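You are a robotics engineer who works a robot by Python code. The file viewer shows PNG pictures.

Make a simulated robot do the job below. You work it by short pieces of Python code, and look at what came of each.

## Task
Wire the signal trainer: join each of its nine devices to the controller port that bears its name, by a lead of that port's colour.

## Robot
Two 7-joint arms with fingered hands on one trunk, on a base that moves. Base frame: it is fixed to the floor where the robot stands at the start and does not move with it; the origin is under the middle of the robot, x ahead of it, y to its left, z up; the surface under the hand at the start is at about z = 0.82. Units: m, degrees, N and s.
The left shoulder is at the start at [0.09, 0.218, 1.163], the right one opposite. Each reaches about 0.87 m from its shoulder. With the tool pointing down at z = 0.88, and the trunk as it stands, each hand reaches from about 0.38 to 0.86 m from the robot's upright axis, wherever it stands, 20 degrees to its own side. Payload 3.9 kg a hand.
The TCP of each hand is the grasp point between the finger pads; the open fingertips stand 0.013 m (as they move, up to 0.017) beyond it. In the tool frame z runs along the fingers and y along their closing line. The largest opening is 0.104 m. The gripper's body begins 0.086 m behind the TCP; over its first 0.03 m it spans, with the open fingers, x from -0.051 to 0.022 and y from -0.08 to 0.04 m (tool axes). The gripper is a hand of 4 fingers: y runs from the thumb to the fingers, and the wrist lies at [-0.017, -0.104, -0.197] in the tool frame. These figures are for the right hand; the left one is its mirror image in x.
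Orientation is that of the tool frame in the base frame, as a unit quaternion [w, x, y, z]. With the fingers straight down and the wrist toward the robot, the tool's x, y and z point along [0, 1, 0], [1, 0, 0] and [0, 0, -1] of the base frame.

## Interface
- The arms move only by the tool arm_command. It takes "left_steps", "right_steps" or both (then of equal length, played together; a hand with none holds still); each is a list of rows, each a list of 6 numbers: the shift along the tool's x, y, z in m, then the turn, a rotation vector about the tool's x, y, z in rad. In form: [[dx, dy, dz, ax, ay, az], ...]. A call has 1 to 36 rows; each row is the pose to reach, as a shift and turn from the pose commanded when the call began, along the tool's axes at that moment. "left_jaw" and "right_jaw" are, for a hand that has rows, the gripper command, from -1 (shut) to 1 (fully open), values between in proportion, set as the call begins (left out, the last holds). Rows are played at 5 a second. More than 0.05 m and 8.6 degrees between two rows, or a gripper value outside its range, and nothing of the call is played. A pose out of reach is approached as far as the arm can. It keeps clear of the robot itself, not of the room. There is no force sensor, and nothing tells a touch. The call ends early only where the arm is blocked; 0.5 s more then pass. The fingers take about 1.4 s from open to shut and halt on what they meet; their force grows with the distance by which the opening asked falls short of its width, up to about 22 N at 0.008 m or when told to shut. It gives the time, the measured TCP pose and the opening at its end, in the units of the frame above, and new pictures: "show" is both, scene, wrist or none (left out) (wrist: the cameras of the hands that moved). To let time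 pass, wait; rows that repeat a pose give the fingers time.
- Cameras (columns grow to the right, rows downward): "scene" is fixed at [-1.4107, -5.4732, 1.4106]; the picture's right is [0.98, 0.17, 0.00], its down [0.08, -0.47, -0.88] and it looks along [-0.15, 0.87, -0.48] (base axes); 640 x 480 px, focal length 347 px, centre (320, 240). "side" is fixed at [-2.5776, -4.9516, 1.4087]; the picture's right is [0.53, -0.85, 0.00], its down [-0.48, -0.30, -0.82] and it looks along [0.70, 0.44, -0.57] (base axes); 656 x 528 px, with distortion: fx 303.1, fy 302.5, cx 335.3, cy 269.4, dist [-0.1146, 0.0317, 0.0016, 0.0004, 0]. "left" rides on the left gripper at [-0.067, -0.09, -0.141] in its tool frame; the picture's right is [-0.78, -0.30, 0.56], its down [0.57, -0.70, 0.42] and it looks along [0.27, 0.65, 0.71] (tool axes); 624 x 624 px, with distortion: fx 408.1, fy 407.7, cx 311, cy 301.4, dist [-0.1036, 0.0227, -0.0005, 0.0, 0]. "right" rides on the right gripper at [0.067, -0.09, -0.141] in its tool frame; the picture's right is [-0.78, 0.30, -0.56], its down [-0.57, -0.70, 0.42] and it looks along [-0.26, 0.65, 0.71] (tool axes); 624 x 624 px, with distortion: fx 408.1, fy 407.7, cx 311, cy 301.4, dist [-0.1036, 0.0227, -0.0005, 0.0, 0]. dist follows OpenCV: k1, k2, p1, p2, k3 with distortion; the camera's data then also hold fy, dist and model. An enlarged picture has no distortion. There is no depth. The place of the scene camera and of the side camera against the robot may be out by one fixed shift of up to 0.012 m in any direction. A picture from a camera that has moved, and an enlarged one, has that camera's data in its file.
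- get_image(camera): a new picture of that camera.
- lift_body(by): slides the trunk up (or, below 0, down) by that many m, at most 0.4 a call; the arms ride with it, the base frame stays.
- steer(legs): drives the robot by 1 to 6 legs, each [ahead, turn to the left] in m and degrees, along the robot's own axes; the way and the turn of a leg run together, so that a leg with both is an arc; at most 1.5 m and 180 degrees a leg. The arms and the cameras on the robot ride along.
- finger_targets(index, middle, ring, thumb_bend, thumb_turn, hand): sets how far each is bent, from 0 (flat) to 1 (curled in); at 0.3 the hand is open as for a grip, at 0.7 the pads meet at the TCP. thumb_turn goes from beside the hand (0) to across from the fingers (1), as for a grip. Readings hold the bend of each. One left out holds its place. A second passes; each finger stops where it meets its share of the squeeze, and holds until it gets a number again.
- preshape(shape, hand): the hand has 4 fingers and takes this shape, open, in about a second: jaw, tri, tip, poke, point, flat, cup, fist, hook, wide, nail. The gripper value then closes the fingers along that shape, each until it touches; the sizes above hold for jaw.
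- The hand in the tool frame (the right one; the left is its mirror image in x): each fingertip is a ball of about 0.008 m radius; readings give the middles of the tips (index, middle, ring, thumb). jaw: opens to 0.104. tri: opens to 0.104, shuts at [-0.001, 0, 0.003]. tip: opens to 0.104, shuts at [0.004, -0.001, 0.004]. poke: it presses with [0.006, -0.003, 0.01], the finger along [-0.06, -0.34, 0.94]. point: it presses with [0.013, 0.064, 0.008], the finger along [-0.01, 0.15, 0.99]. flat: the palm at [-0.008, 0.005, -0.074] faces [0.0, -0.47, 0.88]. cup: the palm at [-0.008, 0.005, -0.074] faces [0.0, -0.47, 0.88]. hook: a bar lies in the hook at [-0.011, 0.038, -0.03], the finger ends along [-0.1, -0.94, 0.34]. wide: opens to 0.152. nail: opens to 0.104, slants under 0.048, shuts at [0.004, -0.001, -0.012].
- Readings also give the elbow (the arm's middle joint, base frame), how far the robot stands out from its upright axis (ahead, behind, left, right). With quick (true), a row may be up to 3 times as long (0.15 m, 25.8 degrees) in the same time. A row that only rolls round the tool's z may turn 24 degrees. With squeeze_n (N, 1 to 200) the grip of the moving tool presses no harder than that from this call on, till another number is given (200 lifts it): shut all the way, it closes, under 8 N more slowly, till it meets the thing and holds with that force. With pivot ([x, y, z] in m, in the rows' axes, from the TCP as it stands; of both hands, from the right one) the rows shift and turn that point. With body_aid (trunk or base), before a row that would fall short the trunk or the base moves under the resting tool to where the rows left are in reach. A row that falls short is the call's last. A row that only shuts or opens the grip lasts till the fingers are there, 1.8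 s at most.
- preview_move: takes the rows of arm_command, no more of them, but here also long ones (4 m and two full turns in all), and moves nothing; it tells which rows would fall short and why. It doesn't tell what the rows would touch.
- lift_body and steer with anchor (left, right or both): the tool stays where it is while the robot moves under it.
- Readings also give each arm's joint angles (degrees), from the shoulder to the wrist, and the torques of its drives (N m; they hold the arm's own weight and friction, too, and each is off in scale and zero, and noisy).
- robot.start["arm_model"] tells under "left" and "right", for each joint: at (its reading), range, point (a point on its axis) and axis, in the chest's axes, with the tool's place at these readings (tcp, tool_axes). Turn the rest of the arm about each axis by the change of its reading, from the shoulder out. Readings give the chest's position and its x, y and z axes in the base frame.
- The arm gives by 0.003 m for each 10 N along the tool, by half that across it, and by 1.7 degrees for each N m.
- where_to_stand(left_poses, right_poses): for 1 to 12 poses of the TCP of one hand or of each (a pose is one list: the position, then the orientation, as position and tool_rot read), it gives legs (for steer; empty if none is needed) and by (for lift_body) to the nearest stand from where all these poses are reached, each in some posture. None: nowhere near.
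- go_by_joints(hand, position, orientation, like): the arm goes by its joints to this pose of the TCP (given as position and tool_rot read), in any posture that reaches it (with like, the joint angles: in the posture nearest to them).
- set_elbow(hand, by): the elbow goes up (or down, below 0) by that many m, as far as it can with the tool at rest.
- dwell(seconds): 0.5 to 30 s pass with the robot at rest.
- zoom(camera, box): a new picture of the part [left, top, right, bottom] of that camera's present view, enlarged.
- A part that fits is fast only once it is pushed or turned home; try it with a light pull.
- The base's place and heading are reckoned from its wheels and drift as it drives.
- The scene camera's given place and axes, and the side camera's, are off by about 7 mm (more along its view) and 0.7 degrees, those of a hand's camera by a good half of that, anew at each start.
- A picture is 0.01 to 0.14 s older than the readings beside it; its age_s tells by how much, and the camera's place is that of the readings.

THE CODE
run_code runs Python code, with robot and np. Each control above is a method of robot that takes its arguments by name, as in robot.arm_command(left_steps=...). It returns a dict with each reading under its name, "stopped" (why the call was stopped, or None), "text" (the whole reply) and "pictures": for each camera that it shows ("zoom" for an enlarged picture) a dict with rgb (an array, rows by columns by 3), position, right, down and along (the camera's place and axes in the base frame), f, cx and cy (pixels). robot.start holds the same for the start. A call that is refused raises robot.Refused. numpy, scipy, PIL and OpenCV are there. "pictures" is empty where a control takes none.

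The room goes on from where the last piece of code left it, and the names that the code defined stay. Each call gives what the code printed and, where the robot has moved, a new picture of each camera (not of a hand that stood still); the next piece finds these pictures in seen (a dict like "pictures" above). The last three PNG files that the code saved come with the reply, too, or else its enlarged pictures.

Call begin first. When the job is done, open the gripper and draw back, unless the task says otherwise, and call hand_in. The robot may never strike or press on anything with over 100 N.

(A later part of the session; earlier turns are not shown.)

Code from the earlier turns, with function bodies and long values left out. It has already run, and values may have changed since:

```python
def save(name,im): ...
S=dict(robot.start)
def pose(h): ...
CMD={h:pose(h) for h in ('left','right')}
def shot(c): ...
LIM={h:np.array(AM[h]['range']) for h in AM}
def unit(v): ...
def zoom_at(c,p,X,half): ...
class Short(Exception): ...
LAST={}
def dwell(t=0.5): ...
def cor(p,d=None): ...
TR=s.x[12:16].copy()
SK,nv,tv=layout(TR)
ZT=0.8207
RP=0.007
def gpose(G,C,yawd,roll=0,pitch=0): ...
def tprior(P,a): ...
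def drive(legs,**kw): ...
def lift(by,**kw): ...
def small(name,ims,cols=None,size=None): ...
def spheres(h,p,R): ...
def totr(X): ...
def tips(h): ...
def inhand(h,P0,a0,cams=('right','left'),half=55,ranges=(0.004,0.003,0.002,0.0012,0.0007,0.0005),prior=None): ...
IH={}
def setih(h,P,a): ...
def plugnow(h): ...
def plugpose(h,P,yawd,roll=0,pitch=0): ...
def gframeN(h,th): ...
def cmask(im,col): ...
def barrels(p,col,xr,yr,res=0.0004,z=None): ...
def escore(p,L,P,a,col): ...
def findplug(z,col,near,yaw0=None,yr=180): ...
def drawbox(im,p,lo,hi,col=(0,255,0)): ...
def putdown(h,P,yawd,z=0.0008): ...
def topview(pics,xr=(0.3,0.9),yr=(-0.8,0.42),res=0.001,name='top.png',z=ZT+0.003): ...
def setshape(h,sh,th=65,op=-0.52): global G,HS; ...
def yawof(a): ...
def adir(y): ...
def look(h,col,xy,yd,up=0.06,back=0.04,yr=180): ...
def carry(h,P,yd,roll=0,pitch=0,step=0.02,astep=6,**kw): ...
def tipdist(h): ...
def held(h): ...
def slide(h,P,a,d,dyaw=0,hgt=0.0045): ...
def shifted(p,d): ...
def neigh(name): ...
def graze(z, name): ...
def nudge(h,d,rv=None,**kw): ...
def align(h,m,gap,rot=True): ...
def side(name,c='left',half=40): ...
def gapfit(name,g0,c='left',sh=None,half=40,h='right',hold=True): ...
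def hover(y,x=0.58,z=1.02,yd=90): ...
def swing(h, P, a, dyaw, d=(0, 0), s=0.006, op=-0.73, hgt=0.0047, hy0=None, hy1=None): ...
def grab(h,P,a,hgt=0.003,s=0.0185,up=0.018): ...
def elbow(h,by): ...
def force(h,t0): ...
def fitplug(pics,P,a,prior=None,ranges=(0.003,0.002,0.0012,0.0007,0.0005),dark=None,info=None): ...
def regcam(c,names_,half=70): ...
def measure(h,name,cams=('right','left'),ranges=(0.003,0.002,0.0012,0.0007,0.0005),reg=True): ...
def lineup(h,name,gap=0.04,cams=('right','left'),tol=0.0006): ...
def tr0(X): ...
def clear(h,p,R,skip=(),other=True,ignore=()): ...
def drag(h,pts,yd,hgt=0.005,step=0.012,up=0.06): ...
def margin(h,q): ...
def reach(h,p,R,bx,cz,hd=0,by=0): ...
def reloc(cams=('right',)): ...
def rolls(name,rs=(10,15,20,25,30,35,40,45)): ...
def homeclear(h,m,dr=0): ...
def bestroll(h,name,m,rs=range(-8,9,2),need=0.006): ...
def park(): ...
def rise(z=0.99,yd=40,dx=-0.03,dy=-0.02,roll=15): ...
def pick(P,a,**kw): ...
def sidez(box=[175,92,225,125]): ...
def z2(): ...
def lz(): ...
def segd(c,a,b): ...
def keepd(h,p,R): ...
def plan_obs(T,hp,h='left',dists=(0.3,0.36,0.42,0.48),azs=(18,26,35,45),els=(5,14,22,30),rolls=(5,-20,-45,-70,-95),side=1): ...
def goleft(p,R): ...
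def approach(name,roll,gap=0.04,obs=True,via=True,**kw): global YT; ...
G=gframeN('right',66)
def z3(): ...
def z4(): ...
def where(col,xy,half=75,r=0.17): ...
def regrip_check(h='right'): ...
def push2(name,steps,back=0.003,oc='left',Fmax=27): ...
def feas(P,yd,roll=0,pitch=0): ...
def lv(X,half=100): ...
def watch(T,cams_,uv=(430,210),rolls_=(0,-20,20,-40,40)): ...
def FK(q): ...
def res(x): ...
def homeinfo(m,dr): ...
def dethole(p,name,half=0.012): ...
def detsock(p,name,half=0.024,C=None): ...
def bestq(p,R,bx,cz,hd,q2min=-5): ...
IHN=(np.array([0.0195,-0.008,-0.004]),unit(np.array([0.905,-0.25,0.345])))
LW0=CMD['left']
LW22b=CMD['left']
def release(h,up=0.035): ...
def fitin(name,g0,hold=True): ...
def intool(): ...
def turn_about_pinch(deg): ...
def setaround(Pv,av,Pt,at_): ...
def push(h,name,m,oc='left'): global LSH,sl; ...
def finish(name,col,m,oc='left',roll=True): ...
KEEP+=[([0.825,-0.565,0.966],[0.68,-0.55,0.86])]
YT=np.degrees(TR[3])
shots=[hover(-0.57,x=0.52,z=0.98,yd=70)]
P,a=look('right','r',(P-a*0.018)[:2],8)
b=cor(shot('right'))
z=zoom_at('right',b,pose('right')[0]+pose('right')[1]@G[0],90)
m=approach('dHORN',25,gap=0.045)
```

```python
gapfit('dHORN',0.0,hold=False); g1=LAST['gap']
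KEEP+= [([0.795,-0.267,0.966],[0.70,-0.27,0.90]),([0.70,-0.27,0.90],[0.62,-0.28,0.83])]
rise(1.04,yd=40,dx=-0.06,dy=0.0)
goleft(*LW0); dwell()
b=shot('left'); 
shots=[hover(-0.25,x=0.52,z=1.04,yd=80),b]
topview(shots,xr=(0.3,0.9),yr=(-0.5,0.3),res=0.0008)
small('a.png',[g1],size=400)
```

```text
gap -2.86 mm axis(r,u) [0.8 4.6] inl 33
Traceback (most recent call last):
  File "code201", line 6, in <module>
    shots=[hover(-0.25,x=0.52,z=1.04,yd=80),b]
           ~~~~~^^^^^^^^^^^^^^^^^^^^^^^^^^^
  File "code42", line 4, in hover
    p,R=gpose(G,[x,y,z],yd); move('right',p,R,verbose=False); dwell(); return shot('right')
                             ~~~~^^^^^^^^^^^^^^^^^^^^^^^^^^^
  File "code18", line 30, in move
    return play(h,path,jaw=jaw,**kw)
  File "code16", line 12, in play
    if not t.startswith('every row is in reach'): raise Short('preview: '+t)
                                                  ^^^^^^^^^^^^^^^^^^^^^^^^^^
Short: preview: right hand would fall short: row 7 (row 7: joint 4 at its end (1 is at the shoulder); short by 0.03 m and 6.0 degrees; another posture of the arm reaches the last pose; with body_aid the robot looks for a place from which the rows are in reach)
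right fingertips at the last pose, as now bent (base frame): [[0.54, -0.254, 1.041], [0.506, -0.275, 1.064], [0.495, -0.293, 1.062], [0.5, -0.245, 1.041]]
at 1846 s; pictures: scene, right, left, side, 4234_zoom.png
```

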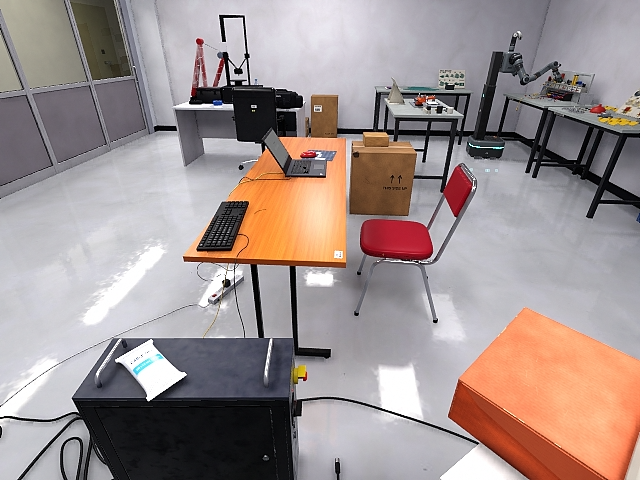

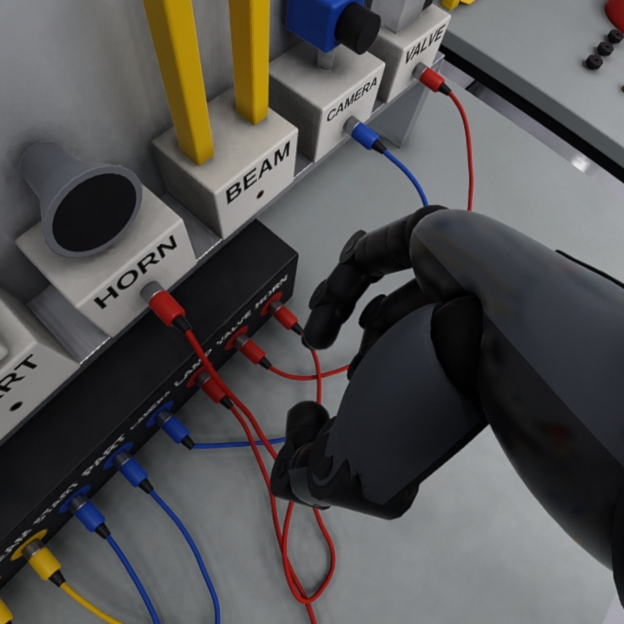

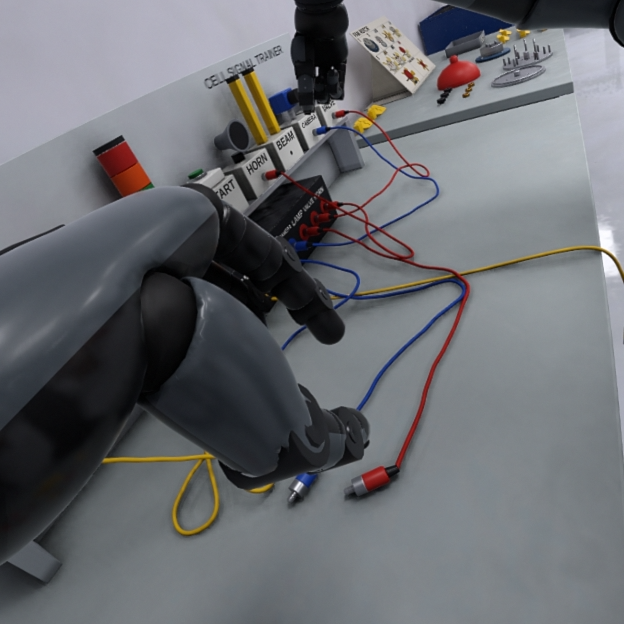

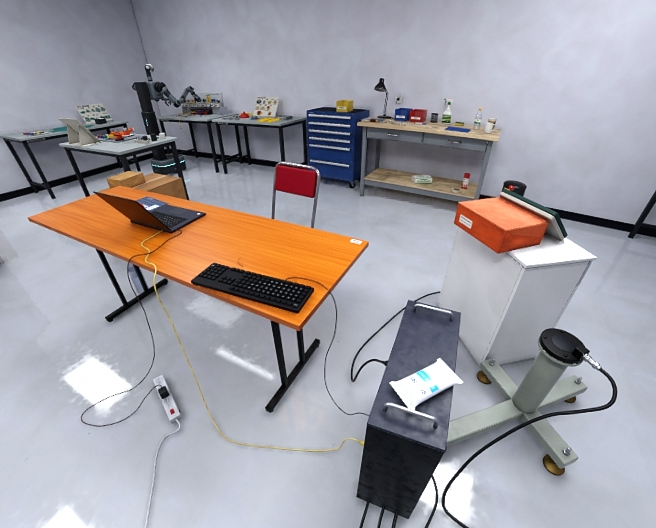

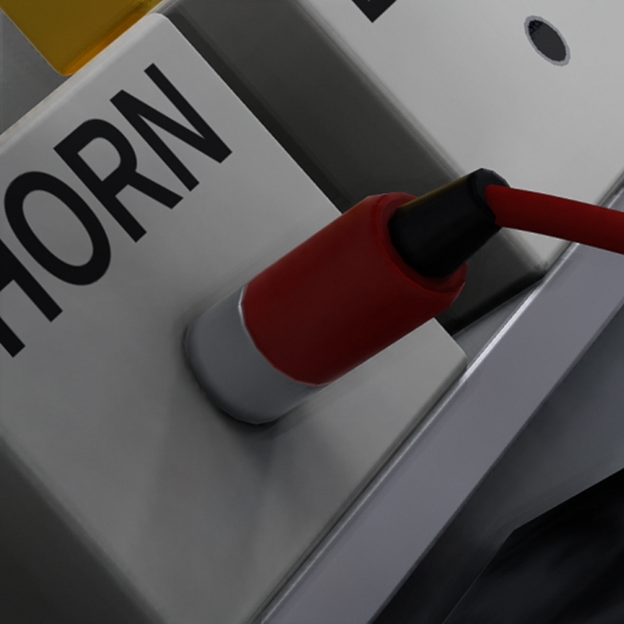

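```python
print(S['right_joint angles'],LIM['right'])
pk={'lampPick':gpose(G,[0.515,0.11,ZT+RP+0.003],30),'startPick':gpose(G,[0.585,0.14,ZT+RP+0.003],90)}
for n in ('dLAMP','dSTART'):
    rolls(n,(0,5,10,15,20,25,30,35,40,45))
for n,ro in (('dLAMP',10),('dLAMP',40),('dSTART',25)): pk[n+str(ro)]=plugpose('right',SK[n]+nv*0.003,YT,ro)
for bx,cz,hd in ((0.118,1.28,-1),(0.118,1.34,-1),(0.118,1.34,12),(0.118,1.34,22),(0.118,1.28,22)):
    print(bx,cz,hd)
    for k,(p,R) in pk.items(): print('   ',k,bestq(p,R,bx,cz,hd))
```

```text
[20.7, 22.1, -6.8, 108.4, 10.2, -101.9, 89.5] [[ -66.  170.]
 [ -23.  147.]
 [-147.  147.]
 [   2.  144.]
 [-164.  164.]
 [-115.  115.]
 [-172.  172.]]
0 (0.0136, 'tmcp', 'dev'); 5 (0.0145, 'tmcp', 'dev'); 10 (0.0157, 'tmcp', 'dev'); 15 (0.0072, 'cam', 'lamp'); 20 (0.0023, 'cam', 'lamp'); 25 (0.0035, 'cam', 'lamp'); 30 (0.0034, 'cam', 'lamp'); 35 (0.0024, 'cam', 'lamp'); 40 (0.0084, 'cam', 'lamp'); 45 (0.0094, 'ipip', 'shelf'); 
0 (-0.0161, 'cam', 'lamp'); 5 (-0.0024, 'cam', 'lamp'); 10 (0.0131, 'cam', 'lamp'); 15 (0.0171, 'tmcp', 'dev'); 20 (0.0184, 'ipip', 'dev'); 25 (0.0183, 'tmcp', 'start'); 30 (0.0171, 'ipip', 'shelf'); 35 (0.0139, 'ipip', 'shelf'); 40 (0.0113, 'ipip', 'shelf'); 45 (0.0094, 'ipip', 'shelf'); 
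0.118 1.28 -1
    lampPick ([17, -5, -76, 74, -23, -106, 159], np.float64(0.0373))
    startPick ([15, 6, -64, 86, -18, -61, 100], np.float64(0.0001))
    dLAMP10 ([51, 3, -39, 59, 5, -104, 147], np.float64(0.0))
    dLAMP40 ([44, 11, -29, 74, 27, -96, 147], np.float64(0.0))
    dSTART25 ([41, 3, -13, 70, -2, -100, 128], np.float64(0.0002))
0.118 1.34 -1
    lampPick ([19, -5, -80, 63, -18, -98, 166], np.float64(0.055))
    startPick ([15, 3, -65, 73, -22, -51, 106], np.float64(0.0002))
    dLAMP10 ([50, 2, -44, 51, 7, -95, 151], np.float64(0.0))
    dLAMP40 ([40, 0, -18, 64, 12, -89, 138], np.float64(0.0002))
    dSTART25 ([39, 3, -15, 63, -2, -91, 130], np.float64(0.0002))
0.118 1.34 12
    lampPick ([6, -5, -63, 70, -34, -98, 162], np.float64(0.0067))
    startPick ([6, 11, -55, 83, -26, -53, 107], np.float64(0.0001))
    dLAMP10 ([33, 4, -19, 67, -15, -101, 141], np.float64(0.0))
    dLAMP40 ([28, 4, -3, 80, 5, -96, 134], np.float64(0.0002))
    dSTART25 ([26, 8, -1, 79, -6, -96, 126], np.float64(0.0002))
0.118 1.34 22
    lampPick ([-3, -5, -51, 76, -43, -96, 159], np.float64(0.0))
    startPick ([-2, 15, -47, 90, -29, -54, 108], np.float64(0.0001))
    dLAMP10 ([24, 4, -5, 78, -24, -102, 135], np.float64(0.0))
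    dLAMP40 ([20, 6, 7, 90, 3, -99, 131], np.float64(0.0002))
    dSTART25 ([18, 11, 9, 88, -7, -99, 123], np.float64(0.0002))
0.118 1.28 22
    lampPick ([-5, -5, -51, 87, -46, -103, 152], np.float64(0.0003))
    startPick ([-2, 17, -47, 102, -25, -63, 102], np.float64(0.0001))
    dLAMP10 ([28, 2, -1, 83, -29, -109, 128], np.float64(0.0))
    dLAMP40 ([22, 13, 3, 96, 10, -108, 136], np.float64(0.0))
    dSTART25 ([22, 10, 13, 93, -11, -107, 119], np.float64(0.0))
at 1846 s; pictures: none, as the robot has not moved
```

```python
hover(-0.22,x=0.60,z=1.02,yd=80)
lift(0.03,anchor='right')
drive([[0,23]],anchor='right')
goleft(*LW22b); dwell()
try:
    reloc(('right','left')); YT=np.degrees(TR[3]); print(TR)
except Short as e: print(e)
print(S['right_joint angles'],S['left_joint angles'])
```

```text
chest [0.1184, 0.0002, 1.3111] None
base [0.117, -0.0016, 15.6] None [0.1196, -0.0007, 1.3126]
locate n 6 rms 0.331 change mm [ 2.27  3.14 -1.52  2.2 ]
[ 0.7907 -0.1693  0.8599  0.0871]
[-32.5, 26.1, 5.6, 142.6, 18.0, -68.1, 59.7] [-17.2, 93.3, -6.7, 62.3, -22.3, 90.7, 63.9]
at 1858 s; pictures: scene, right, left, side, a.png
```

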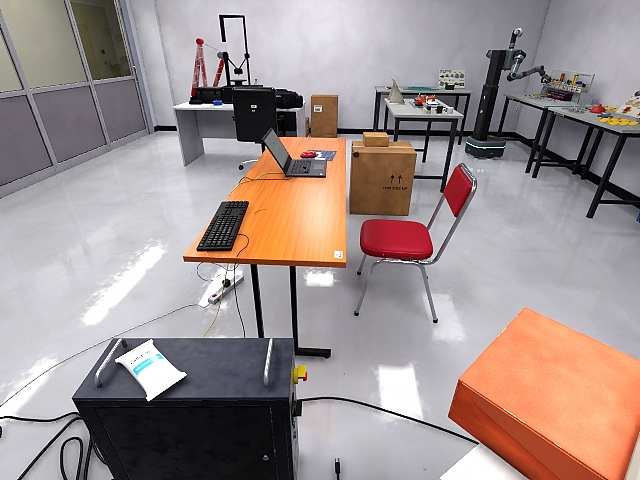

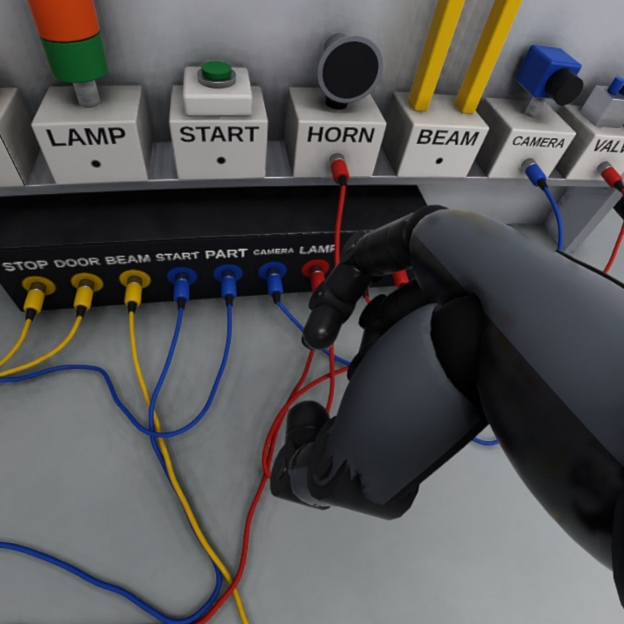

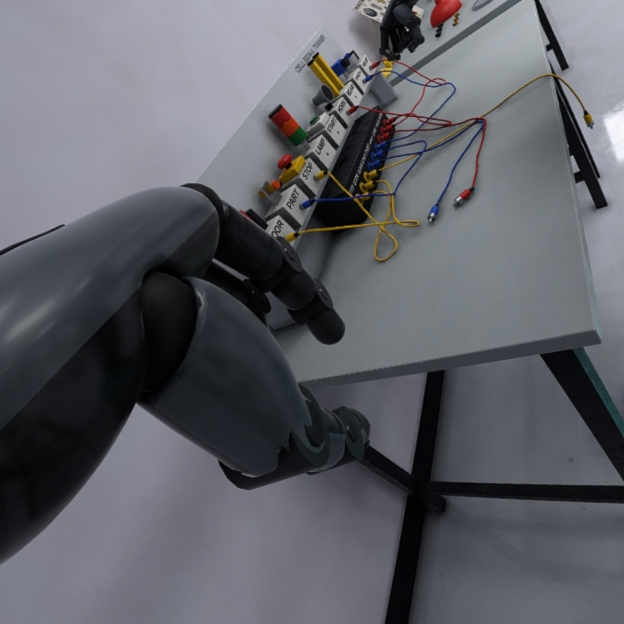

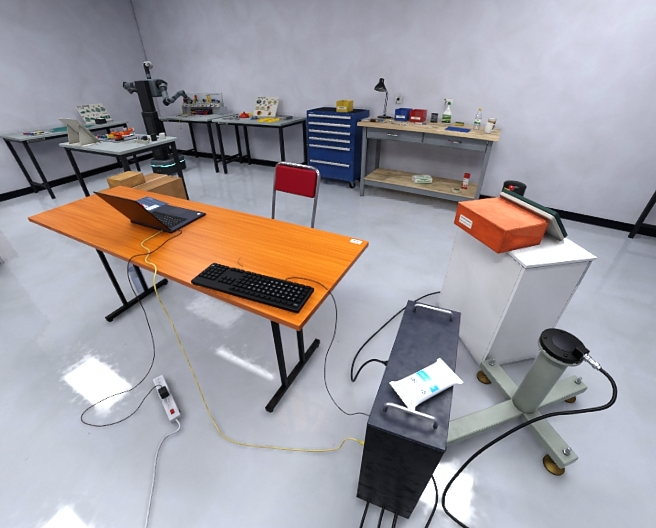

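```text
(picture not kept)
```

```python
hover(-0.03,x=0.58,z=1.0,yd=80)
drive([[0,8]],anchor='right')
try:
    reloc(('right','left')); YT=np.degrees(TR[3]); print(TR)
except Short as e: print(e)
shots=[hover(0.04,x=0.52,z=0.97,yd=80)]
topview(shots,xr=(0.38,0.78),yr=(-0.1,0.3),res=0.0005)
print(S['right_joint angles'],S['left_joint angles'])
```

```text
base [0.1153, -0.0007, 24.3] None [0.1192, -0.0007, 1.3116]
locate n 6 rms 0.2 change mm [0.2  1.92 2.06 2.3 ]
[ 0.7909 -0.1674  0.862   0.0894]
[-30.5, 11.8, -41.5, 134.0, -39.1, -73.5, 89.9] [-18.3, 93.9, -5.9, 62.6, -21.4, 90.4, 64.2]
at 1865 s; pictures: scene, right, left, side, a.png, top.png
```

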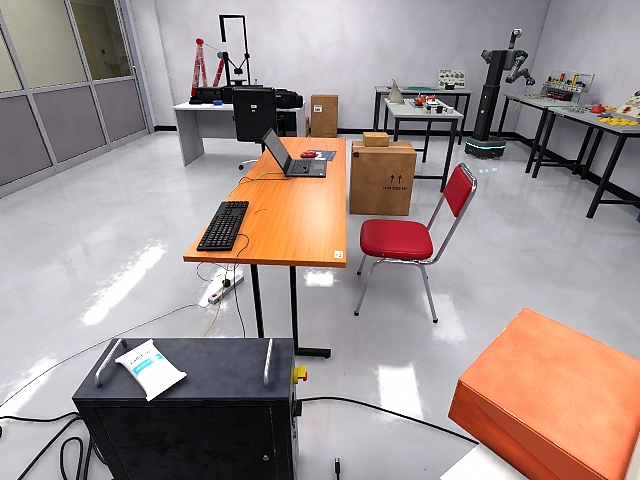

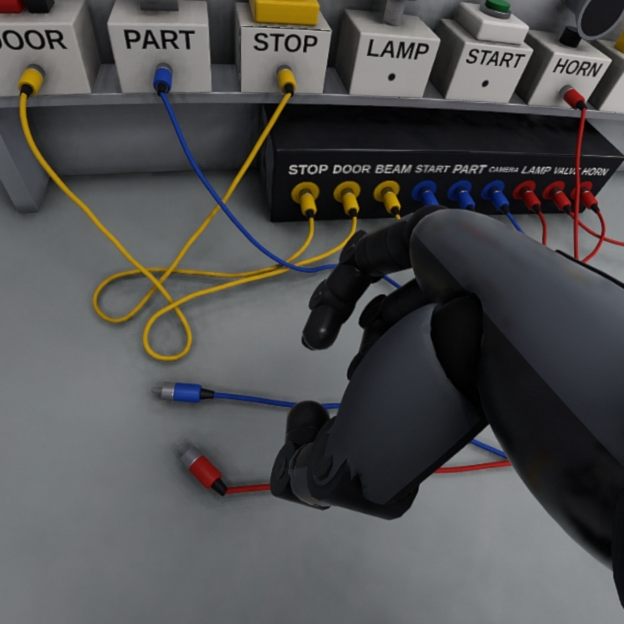

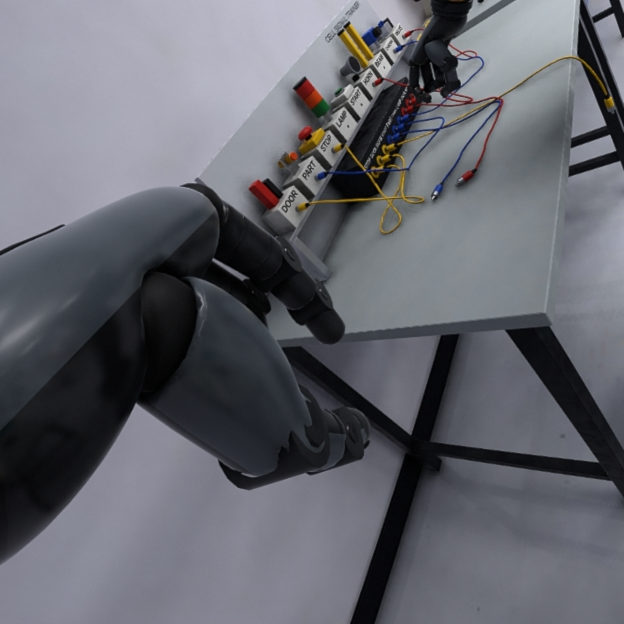

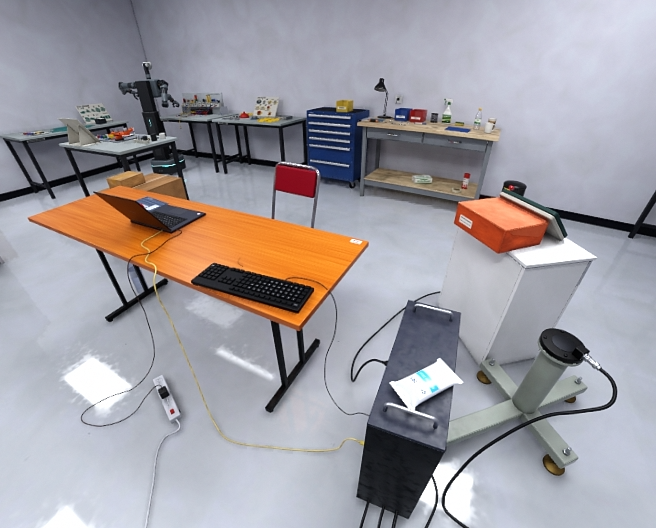

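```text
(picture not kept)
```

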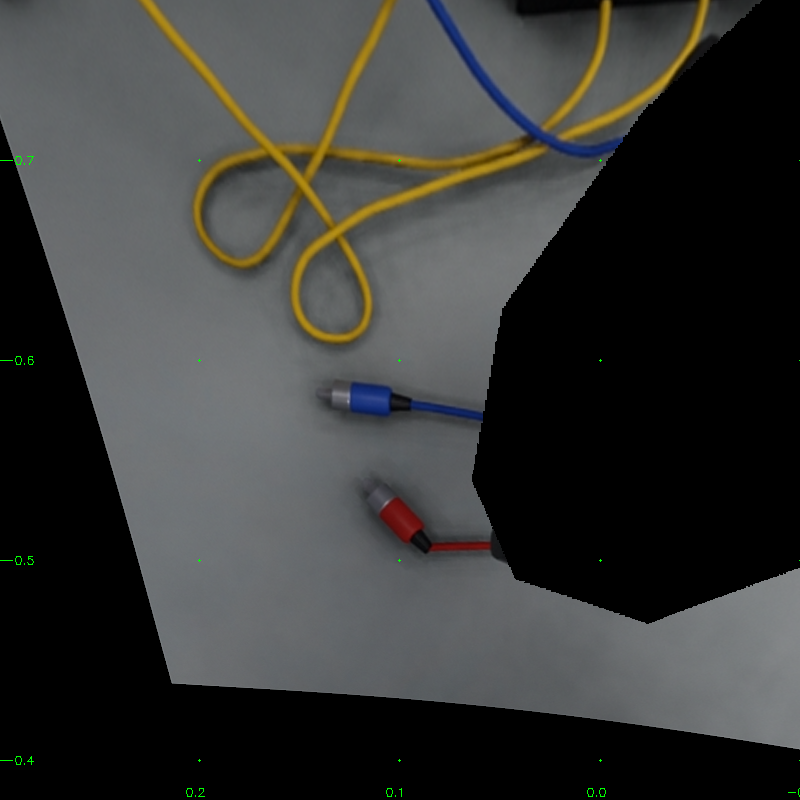

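```python
P,a=look('right','r',[0.521,0.099],45)
save('b.png',LAST['look'])
print(bestq(*gpose(G,[0.521,0.099,ZT+RP],yawof(a)),0.118,1.31,24.3))
pick(P,a); IH['right']=IHN
dwell(); b=cor(shot('right')); z=zoom_at('right',b,pose('right')[0]+pose('right')[1]@G[0],90); small('a.png',[z['rgb']],size=500)
```

```text
found [0.5331 0.1108 0.8278] yaw 43.3 pitch -0.0 inl 73 76
([-11, 2, -50, 91, -47, -90, 145], np.float64(0.0))
grab err [ 0.6 -0.3  0.6] w 0.0084 0.0074 tipdist 26.7
at 1873 s; pictures: scene, right, side, b.png, a.png
```

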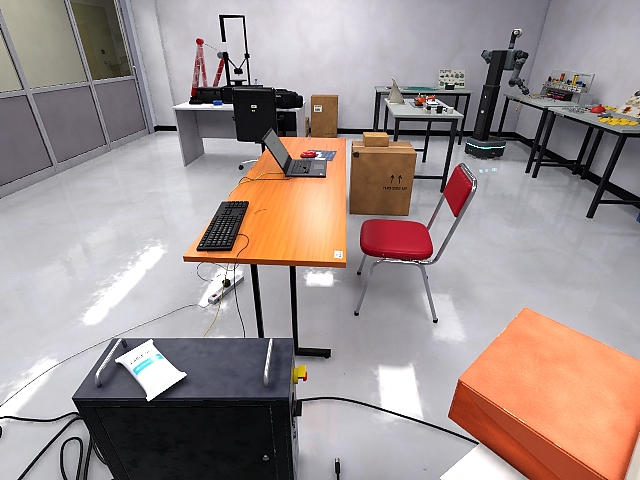

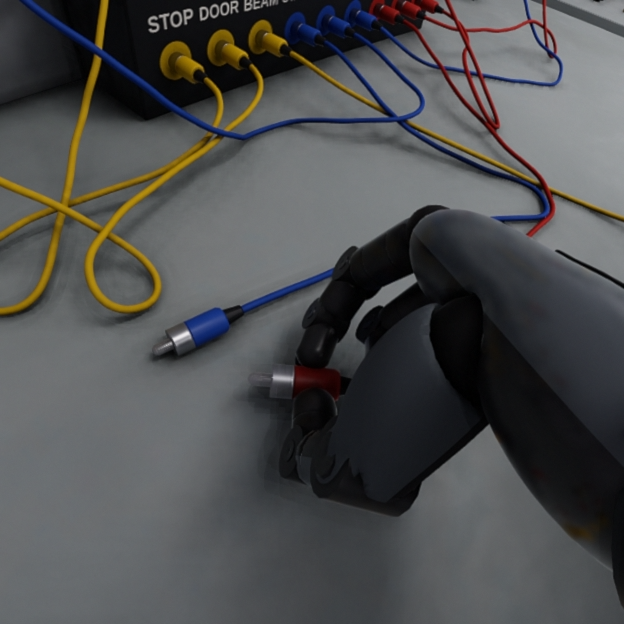

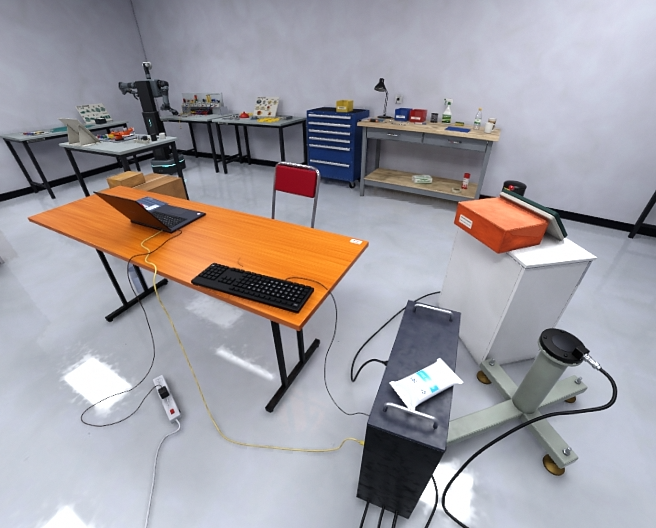

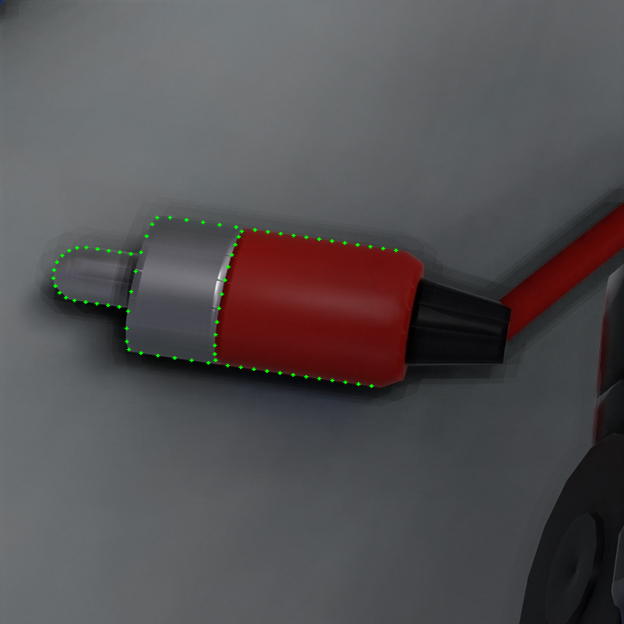

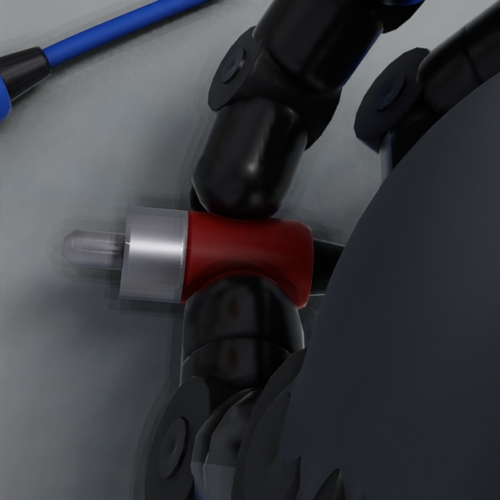

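```python
carry('right',[0.55,0.09,0.93],40,verbose=False); held('right')
carry('right',[0.63,0.0,1.0],25,roll=8,verbose=False); held('right')
m=approach('dLAMP',8,gap=0.05)
print(m[2]*1000,m[3]); print([ (dr,homeclear('right',m,dr)) for dr in (-8,-4,0,4,8,30,35)])
```

```text
right at [ 0.7387 -0.074   0.9569] err mm [-0.7 -0.7  1.1] deg [-0.1  0.  -0.1] w 0.0058 q [17.2, -1.6, -1.9, 91.6, -33.9, -111.9, 126.6] elbow z 1.0435
obs [ 1.96  0.48 26.    5.    5.  ] [0.7112 0.2322 1.0014] [ 45.  21. -49.  38. -26.  66.  59.]
tip(depth,right,up) [-51.18   0.62  -2.38] axis(r,u) [ 0.6 -5.1] inl 100 td 24.5 tool [20.2 -8.6  0. ] [ 0.876 -0.223  0.428]  r:[-2.2 -0.9  0.5]2 l:[-0.6 -0.7  1.6]2
tip(depth,right,up) [-43.82  -0.6   -1.54] axis(r,u) [ 0.1 -2.6] inl 27 td 25.2 tool [22.  -8.6  1.6] [ 0.858 -0.215  0.466]  r:[-0.2  0.4  0.3]2 l:[-0.6 -0.6  1.5]2
Traceback (most recent call last):
  File "code206", line 3, in <module>
    m=approach('dLAMP',8,gap=0.05)
  File "code75", line 38, in approach
    dwell(); return lineup('right',name,gap)
                    ~~~~~~^^^^^^^^^^^^^^^^^^
  File "code49", line 6, in lineup
    if i<45: raise Short('poor in-hand fit')
             ^^^^^^^^^^^^^^^^^^^^^^^^^^^^^^^
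Short: poor in-hand fit
at 1887 s; pictures: scene, right, left, side, a.png
```

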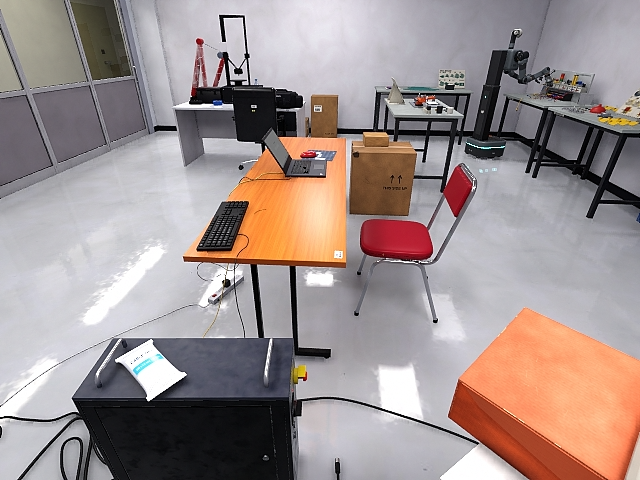

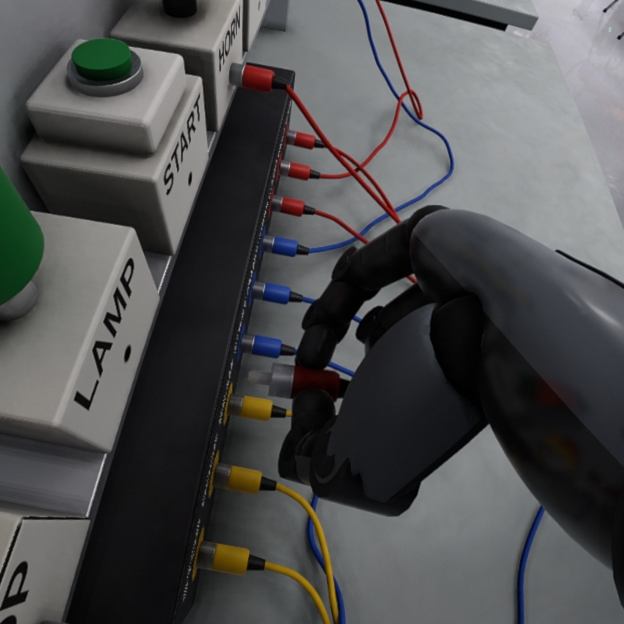

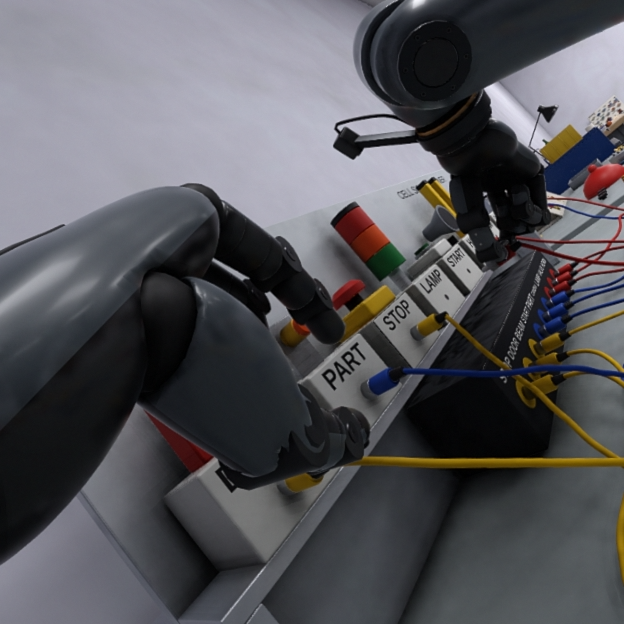

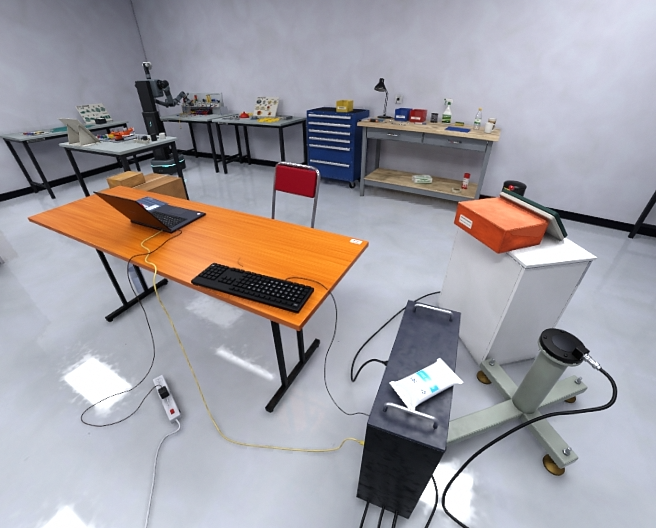

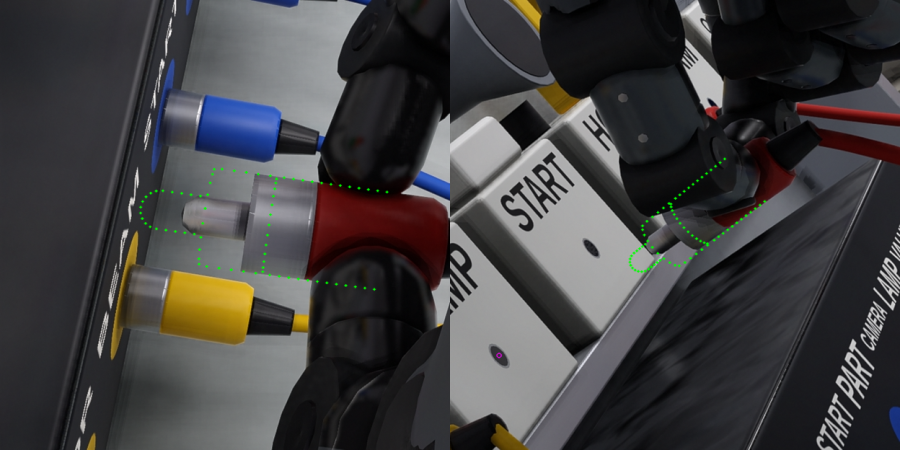

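```python
dwell(); print(pose('right')[0]-CMD['right'][0],S['right_joint angles'],tipdist('right'),IH['right'],IHN)
IH['right']=(np.array([0.0202,-0.0086,0.0]),unit(np.array([0.876,-0.223,0.428])))
m=measure('right','dLAMP',('right','left'),ranges=(0.005,0.003,0.002,0.0012,0.0007,0.0005)); small('a.png',LAST['meas'],size=450)
```

```text
[ 0.0009 -0.0003  0.0014] [14.1, -1.9, -3.5, 94.3, -35.5, -107.5, 129.0] 0.025178959470160828 (array([ 0.022 , -0.0086,  0.0016]), array([ 0.8581, -0.2146,  0.4664])) (array([ 0.0195, -0.008 , -0.004 ]), array([ 0.9048, -0.2499,  0.3449]))
tip(depth,right,up) [-49.76  -1.04  -0.22] axis(r,u) [-0.9 -0.3] inl 89 td 25.2 tool [17.1 -7.3 -1.3] [ 0.87  -0.239  0.431]  r:[-0.2  0.4  0.3]2 l:[-0.6 -0.6  1.6]2
at 1887 s; pictures: scene, side, a.png
```

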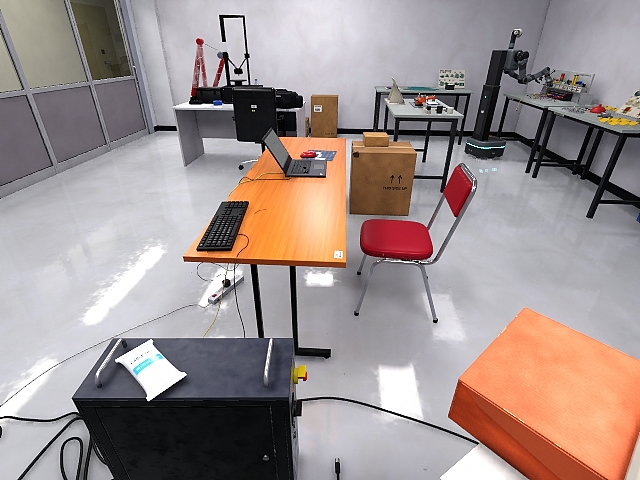

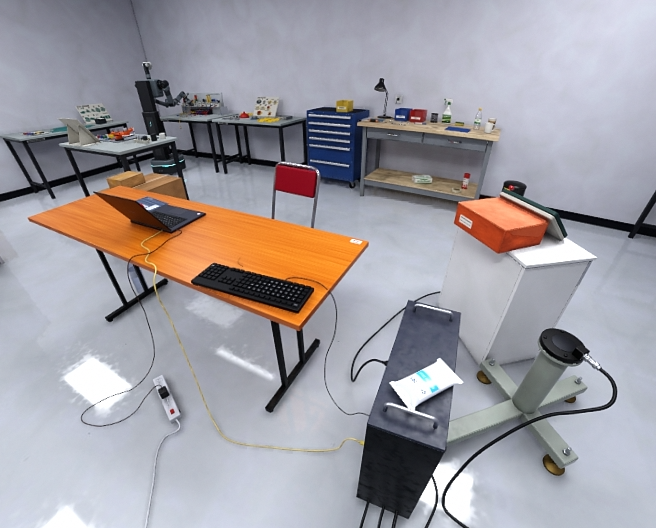

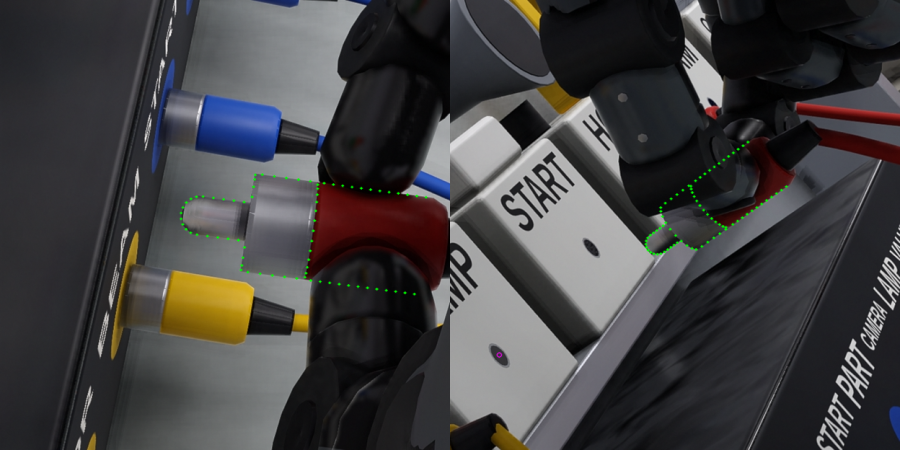

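```python
measure.__defaults__=(('right','left'),(0.005,0.003,0.002,0.0012,0.0007,0.0005),True)
m=lineup('right','dLAMP',0.05)
print([ (dr,homeclear('right',m,dr)) for dr in (-12,-8,-4,0,4,8,30,35)]); homeinfo(m,0)
```

```text
tip(depth,right,up) [-49.8   -1.08  -0.13] axis(r,u) [-0.9 -0.3] inl 89 td 25.2 tool [17.1 -7.3 -1.3] [ 0.87  -0.239  0.431]  r:[-0.2  0.4  0.3]2 l:[-0.6 -0.6  1.6]2
tip(depth,right,up) [-49.2    0.04  -0.19] axis(r,u) [-0.1  0.1] inl 92 td 25.2 tool [18.6 -7.8 -0.4] [ 0.87 -0.24  0.43]  r:[-1.4  0.1  0.5]2 l:[-0.6 -0.6  1.5]2
[(-12, (0.0132, 'tmcp', 'dev')), (-8, (0.0133, 'tmcp', 'dev')), (-4, (0.0137, 'tmcp', 'dev')), (0, (0.0144, 'tmcp', 'dev')), (4, (0.0128, 'cam', 'lamp')), (8, (0.0046, 'cam', 'lamp')), (30, (0.0042, 'cam', 'lamp')), (35, (0.0098, 'ipip', 'shelf'))]
at 1888 s; pictures: scene, side, a.png
```

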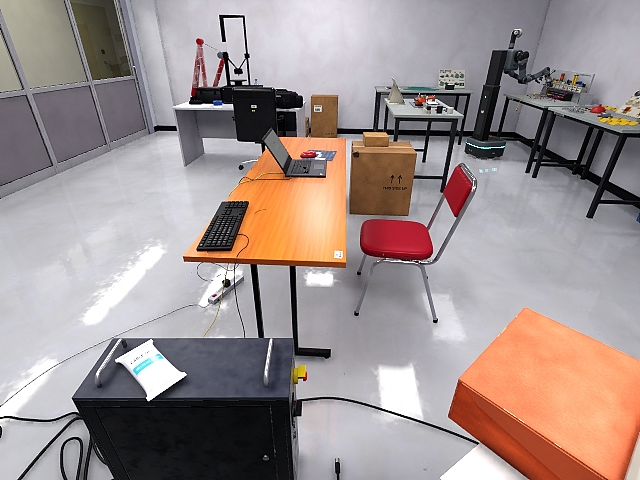

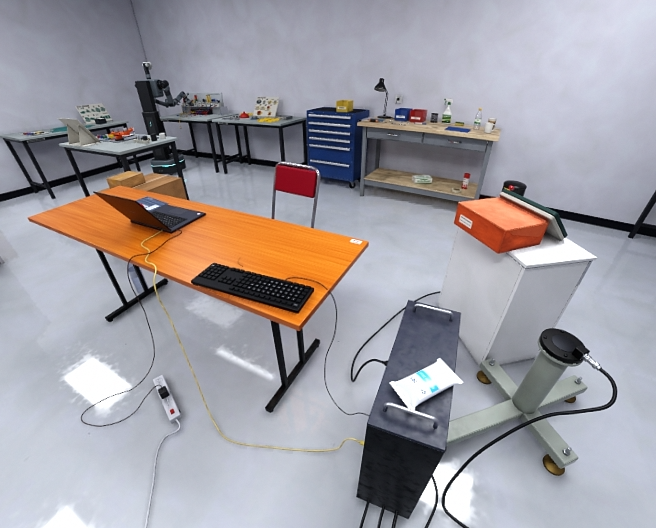

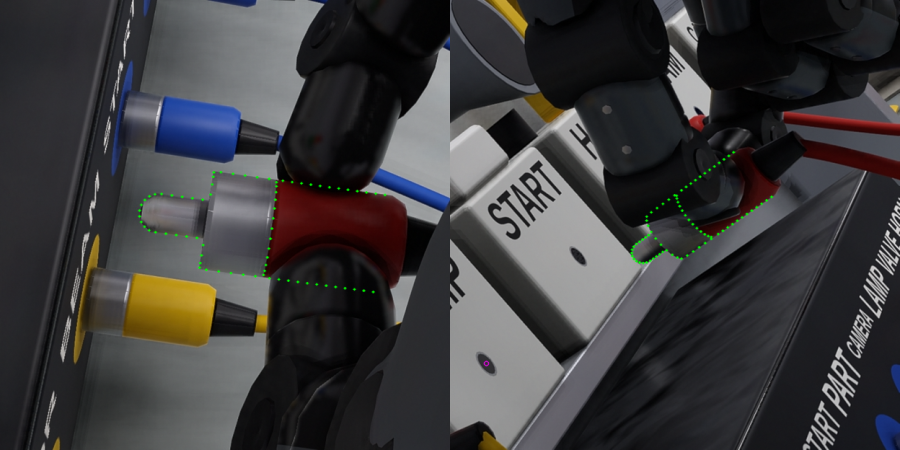

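```python
finish('dLAMP','r',m,roll=False)
```

```text
3.5/0.0:2.6 F[2 0 0] | 8.0/0.3:6.0 F[ 7  0 -1] | 12.0/1.0:8.8 F[9 0 0] | 14.5/1.8:8.3 F[16 -1 -1] | 16.0/2.8:13.6 F[11 -2  0] | 18.0/2.8:13.8 F[16 -2 -1] | 20.0/2.8:13.9 F[19 -2 -1] | 13.0/1.1:11.9 F[ 2 -2  0] | 11.0/1.1:9.9 F[-1  1  0] | 9.0/1.1:9.4 F[-5  1  1] | 11.5/1.1:10.2 F[2 1 2] click True
release [0.0207, 0.0257]
at 1910 s; pictures: scene, right, side, a.png
```

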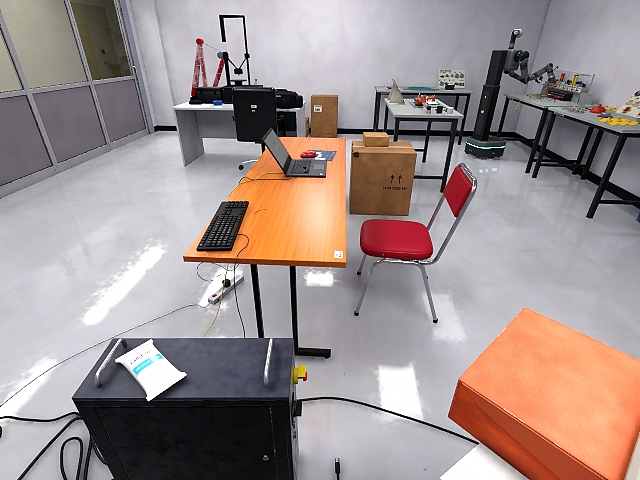

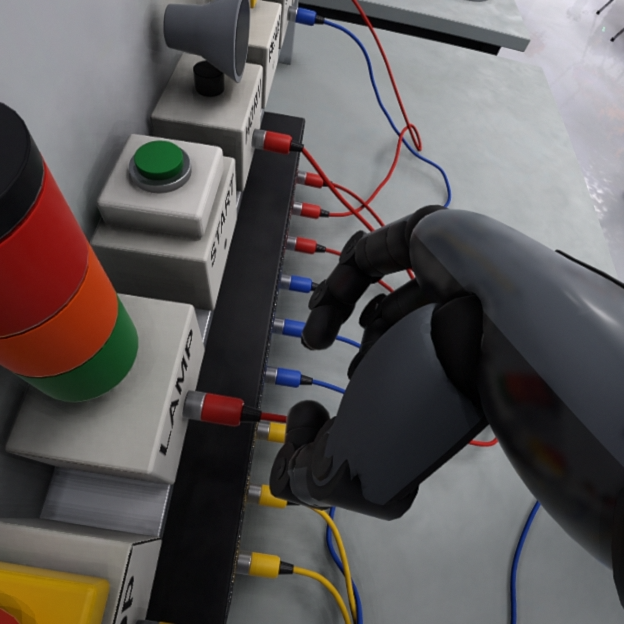

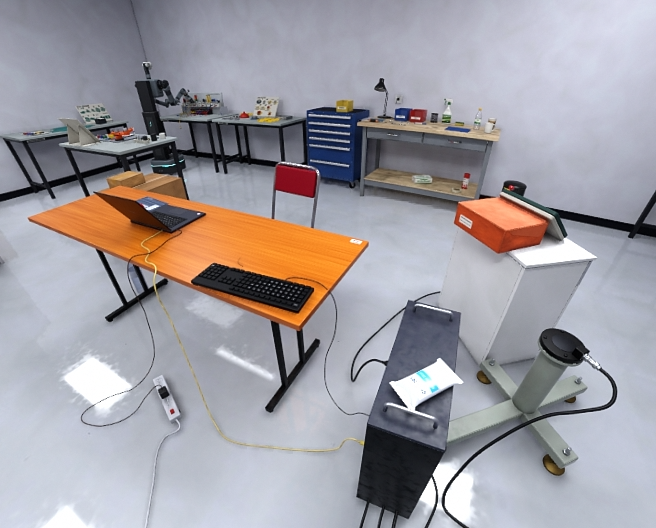

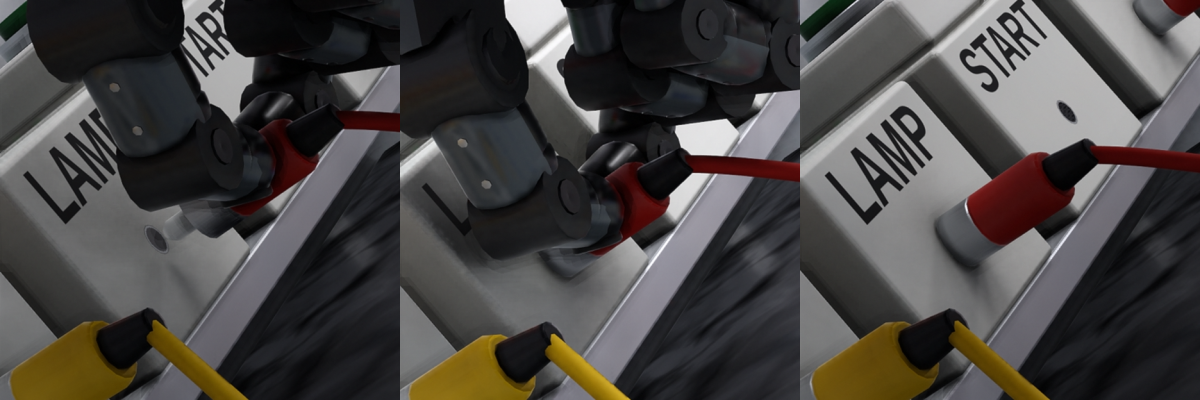

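```python
KEEP+= [([0.775,-0.068,0.966],[0.66,-0.07,0.91]),([0.66,-0.07,0.91],[0.56,-0.1,0.83])]
rise(1.02,yd=50,dx=-0.07,dy=0.0)
goleft(*LW22b); dwell()
shots=[hover(-0.06,x=0.55,z=1.0,yd=80),hover(0.04,x=0.52,z=0.97,yd=80)]
topview(shots+[shot('left')],xr=(0.33,0.83),yr=(-0.35,0.3),res=0.0007)
```

```text
Traceback (most recent call last):
  File "code210", line 4, in <module>
    shots=[hover(-0.06,x=0.55,z=1.0,yd=80),hover(0.04,x=0.52,z=0.97,yd=80)]
           ~~~~~^^^^^^^^^^^^^^^^^^^^^^^^^^
  File "code42", line 4, in hover
    p,R=gpose(G,[x,y,z],yd); move('right',p,R,verbose=False); dwell(); return shot('right')
                             ~~~~^^^^^^^^^^^^^^^^^^^^^^^^^^^
  File "code18", line 30, in move
    return play(h,path,jaw=jaw,**kw)
  File "code16", line 12, in play
    if not t.startswith('every row is in reach'): raise Short('preview: '+t)
                                                  ^^^^^^^^^^^^^^^^^^^^^^^^^^
Short: preview: right hand would fall short: row 5 (row 5: the arm would meet the robot's body; short by 0.015 m and 4.0 degrees; another posture of the arm reaches the last pose; with body_aid the robot looks for a place from which the rows are in reach)
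right fingertips at the last pose, as now bent (base frame): [[0.571, -0.065, 1.0], [0.538, -0.087, 1.023], [0.526, -0.104, 1.022], [0.53, -0.055, 1.001]]
at 1917 s; pictures: scene, right, left, side
```

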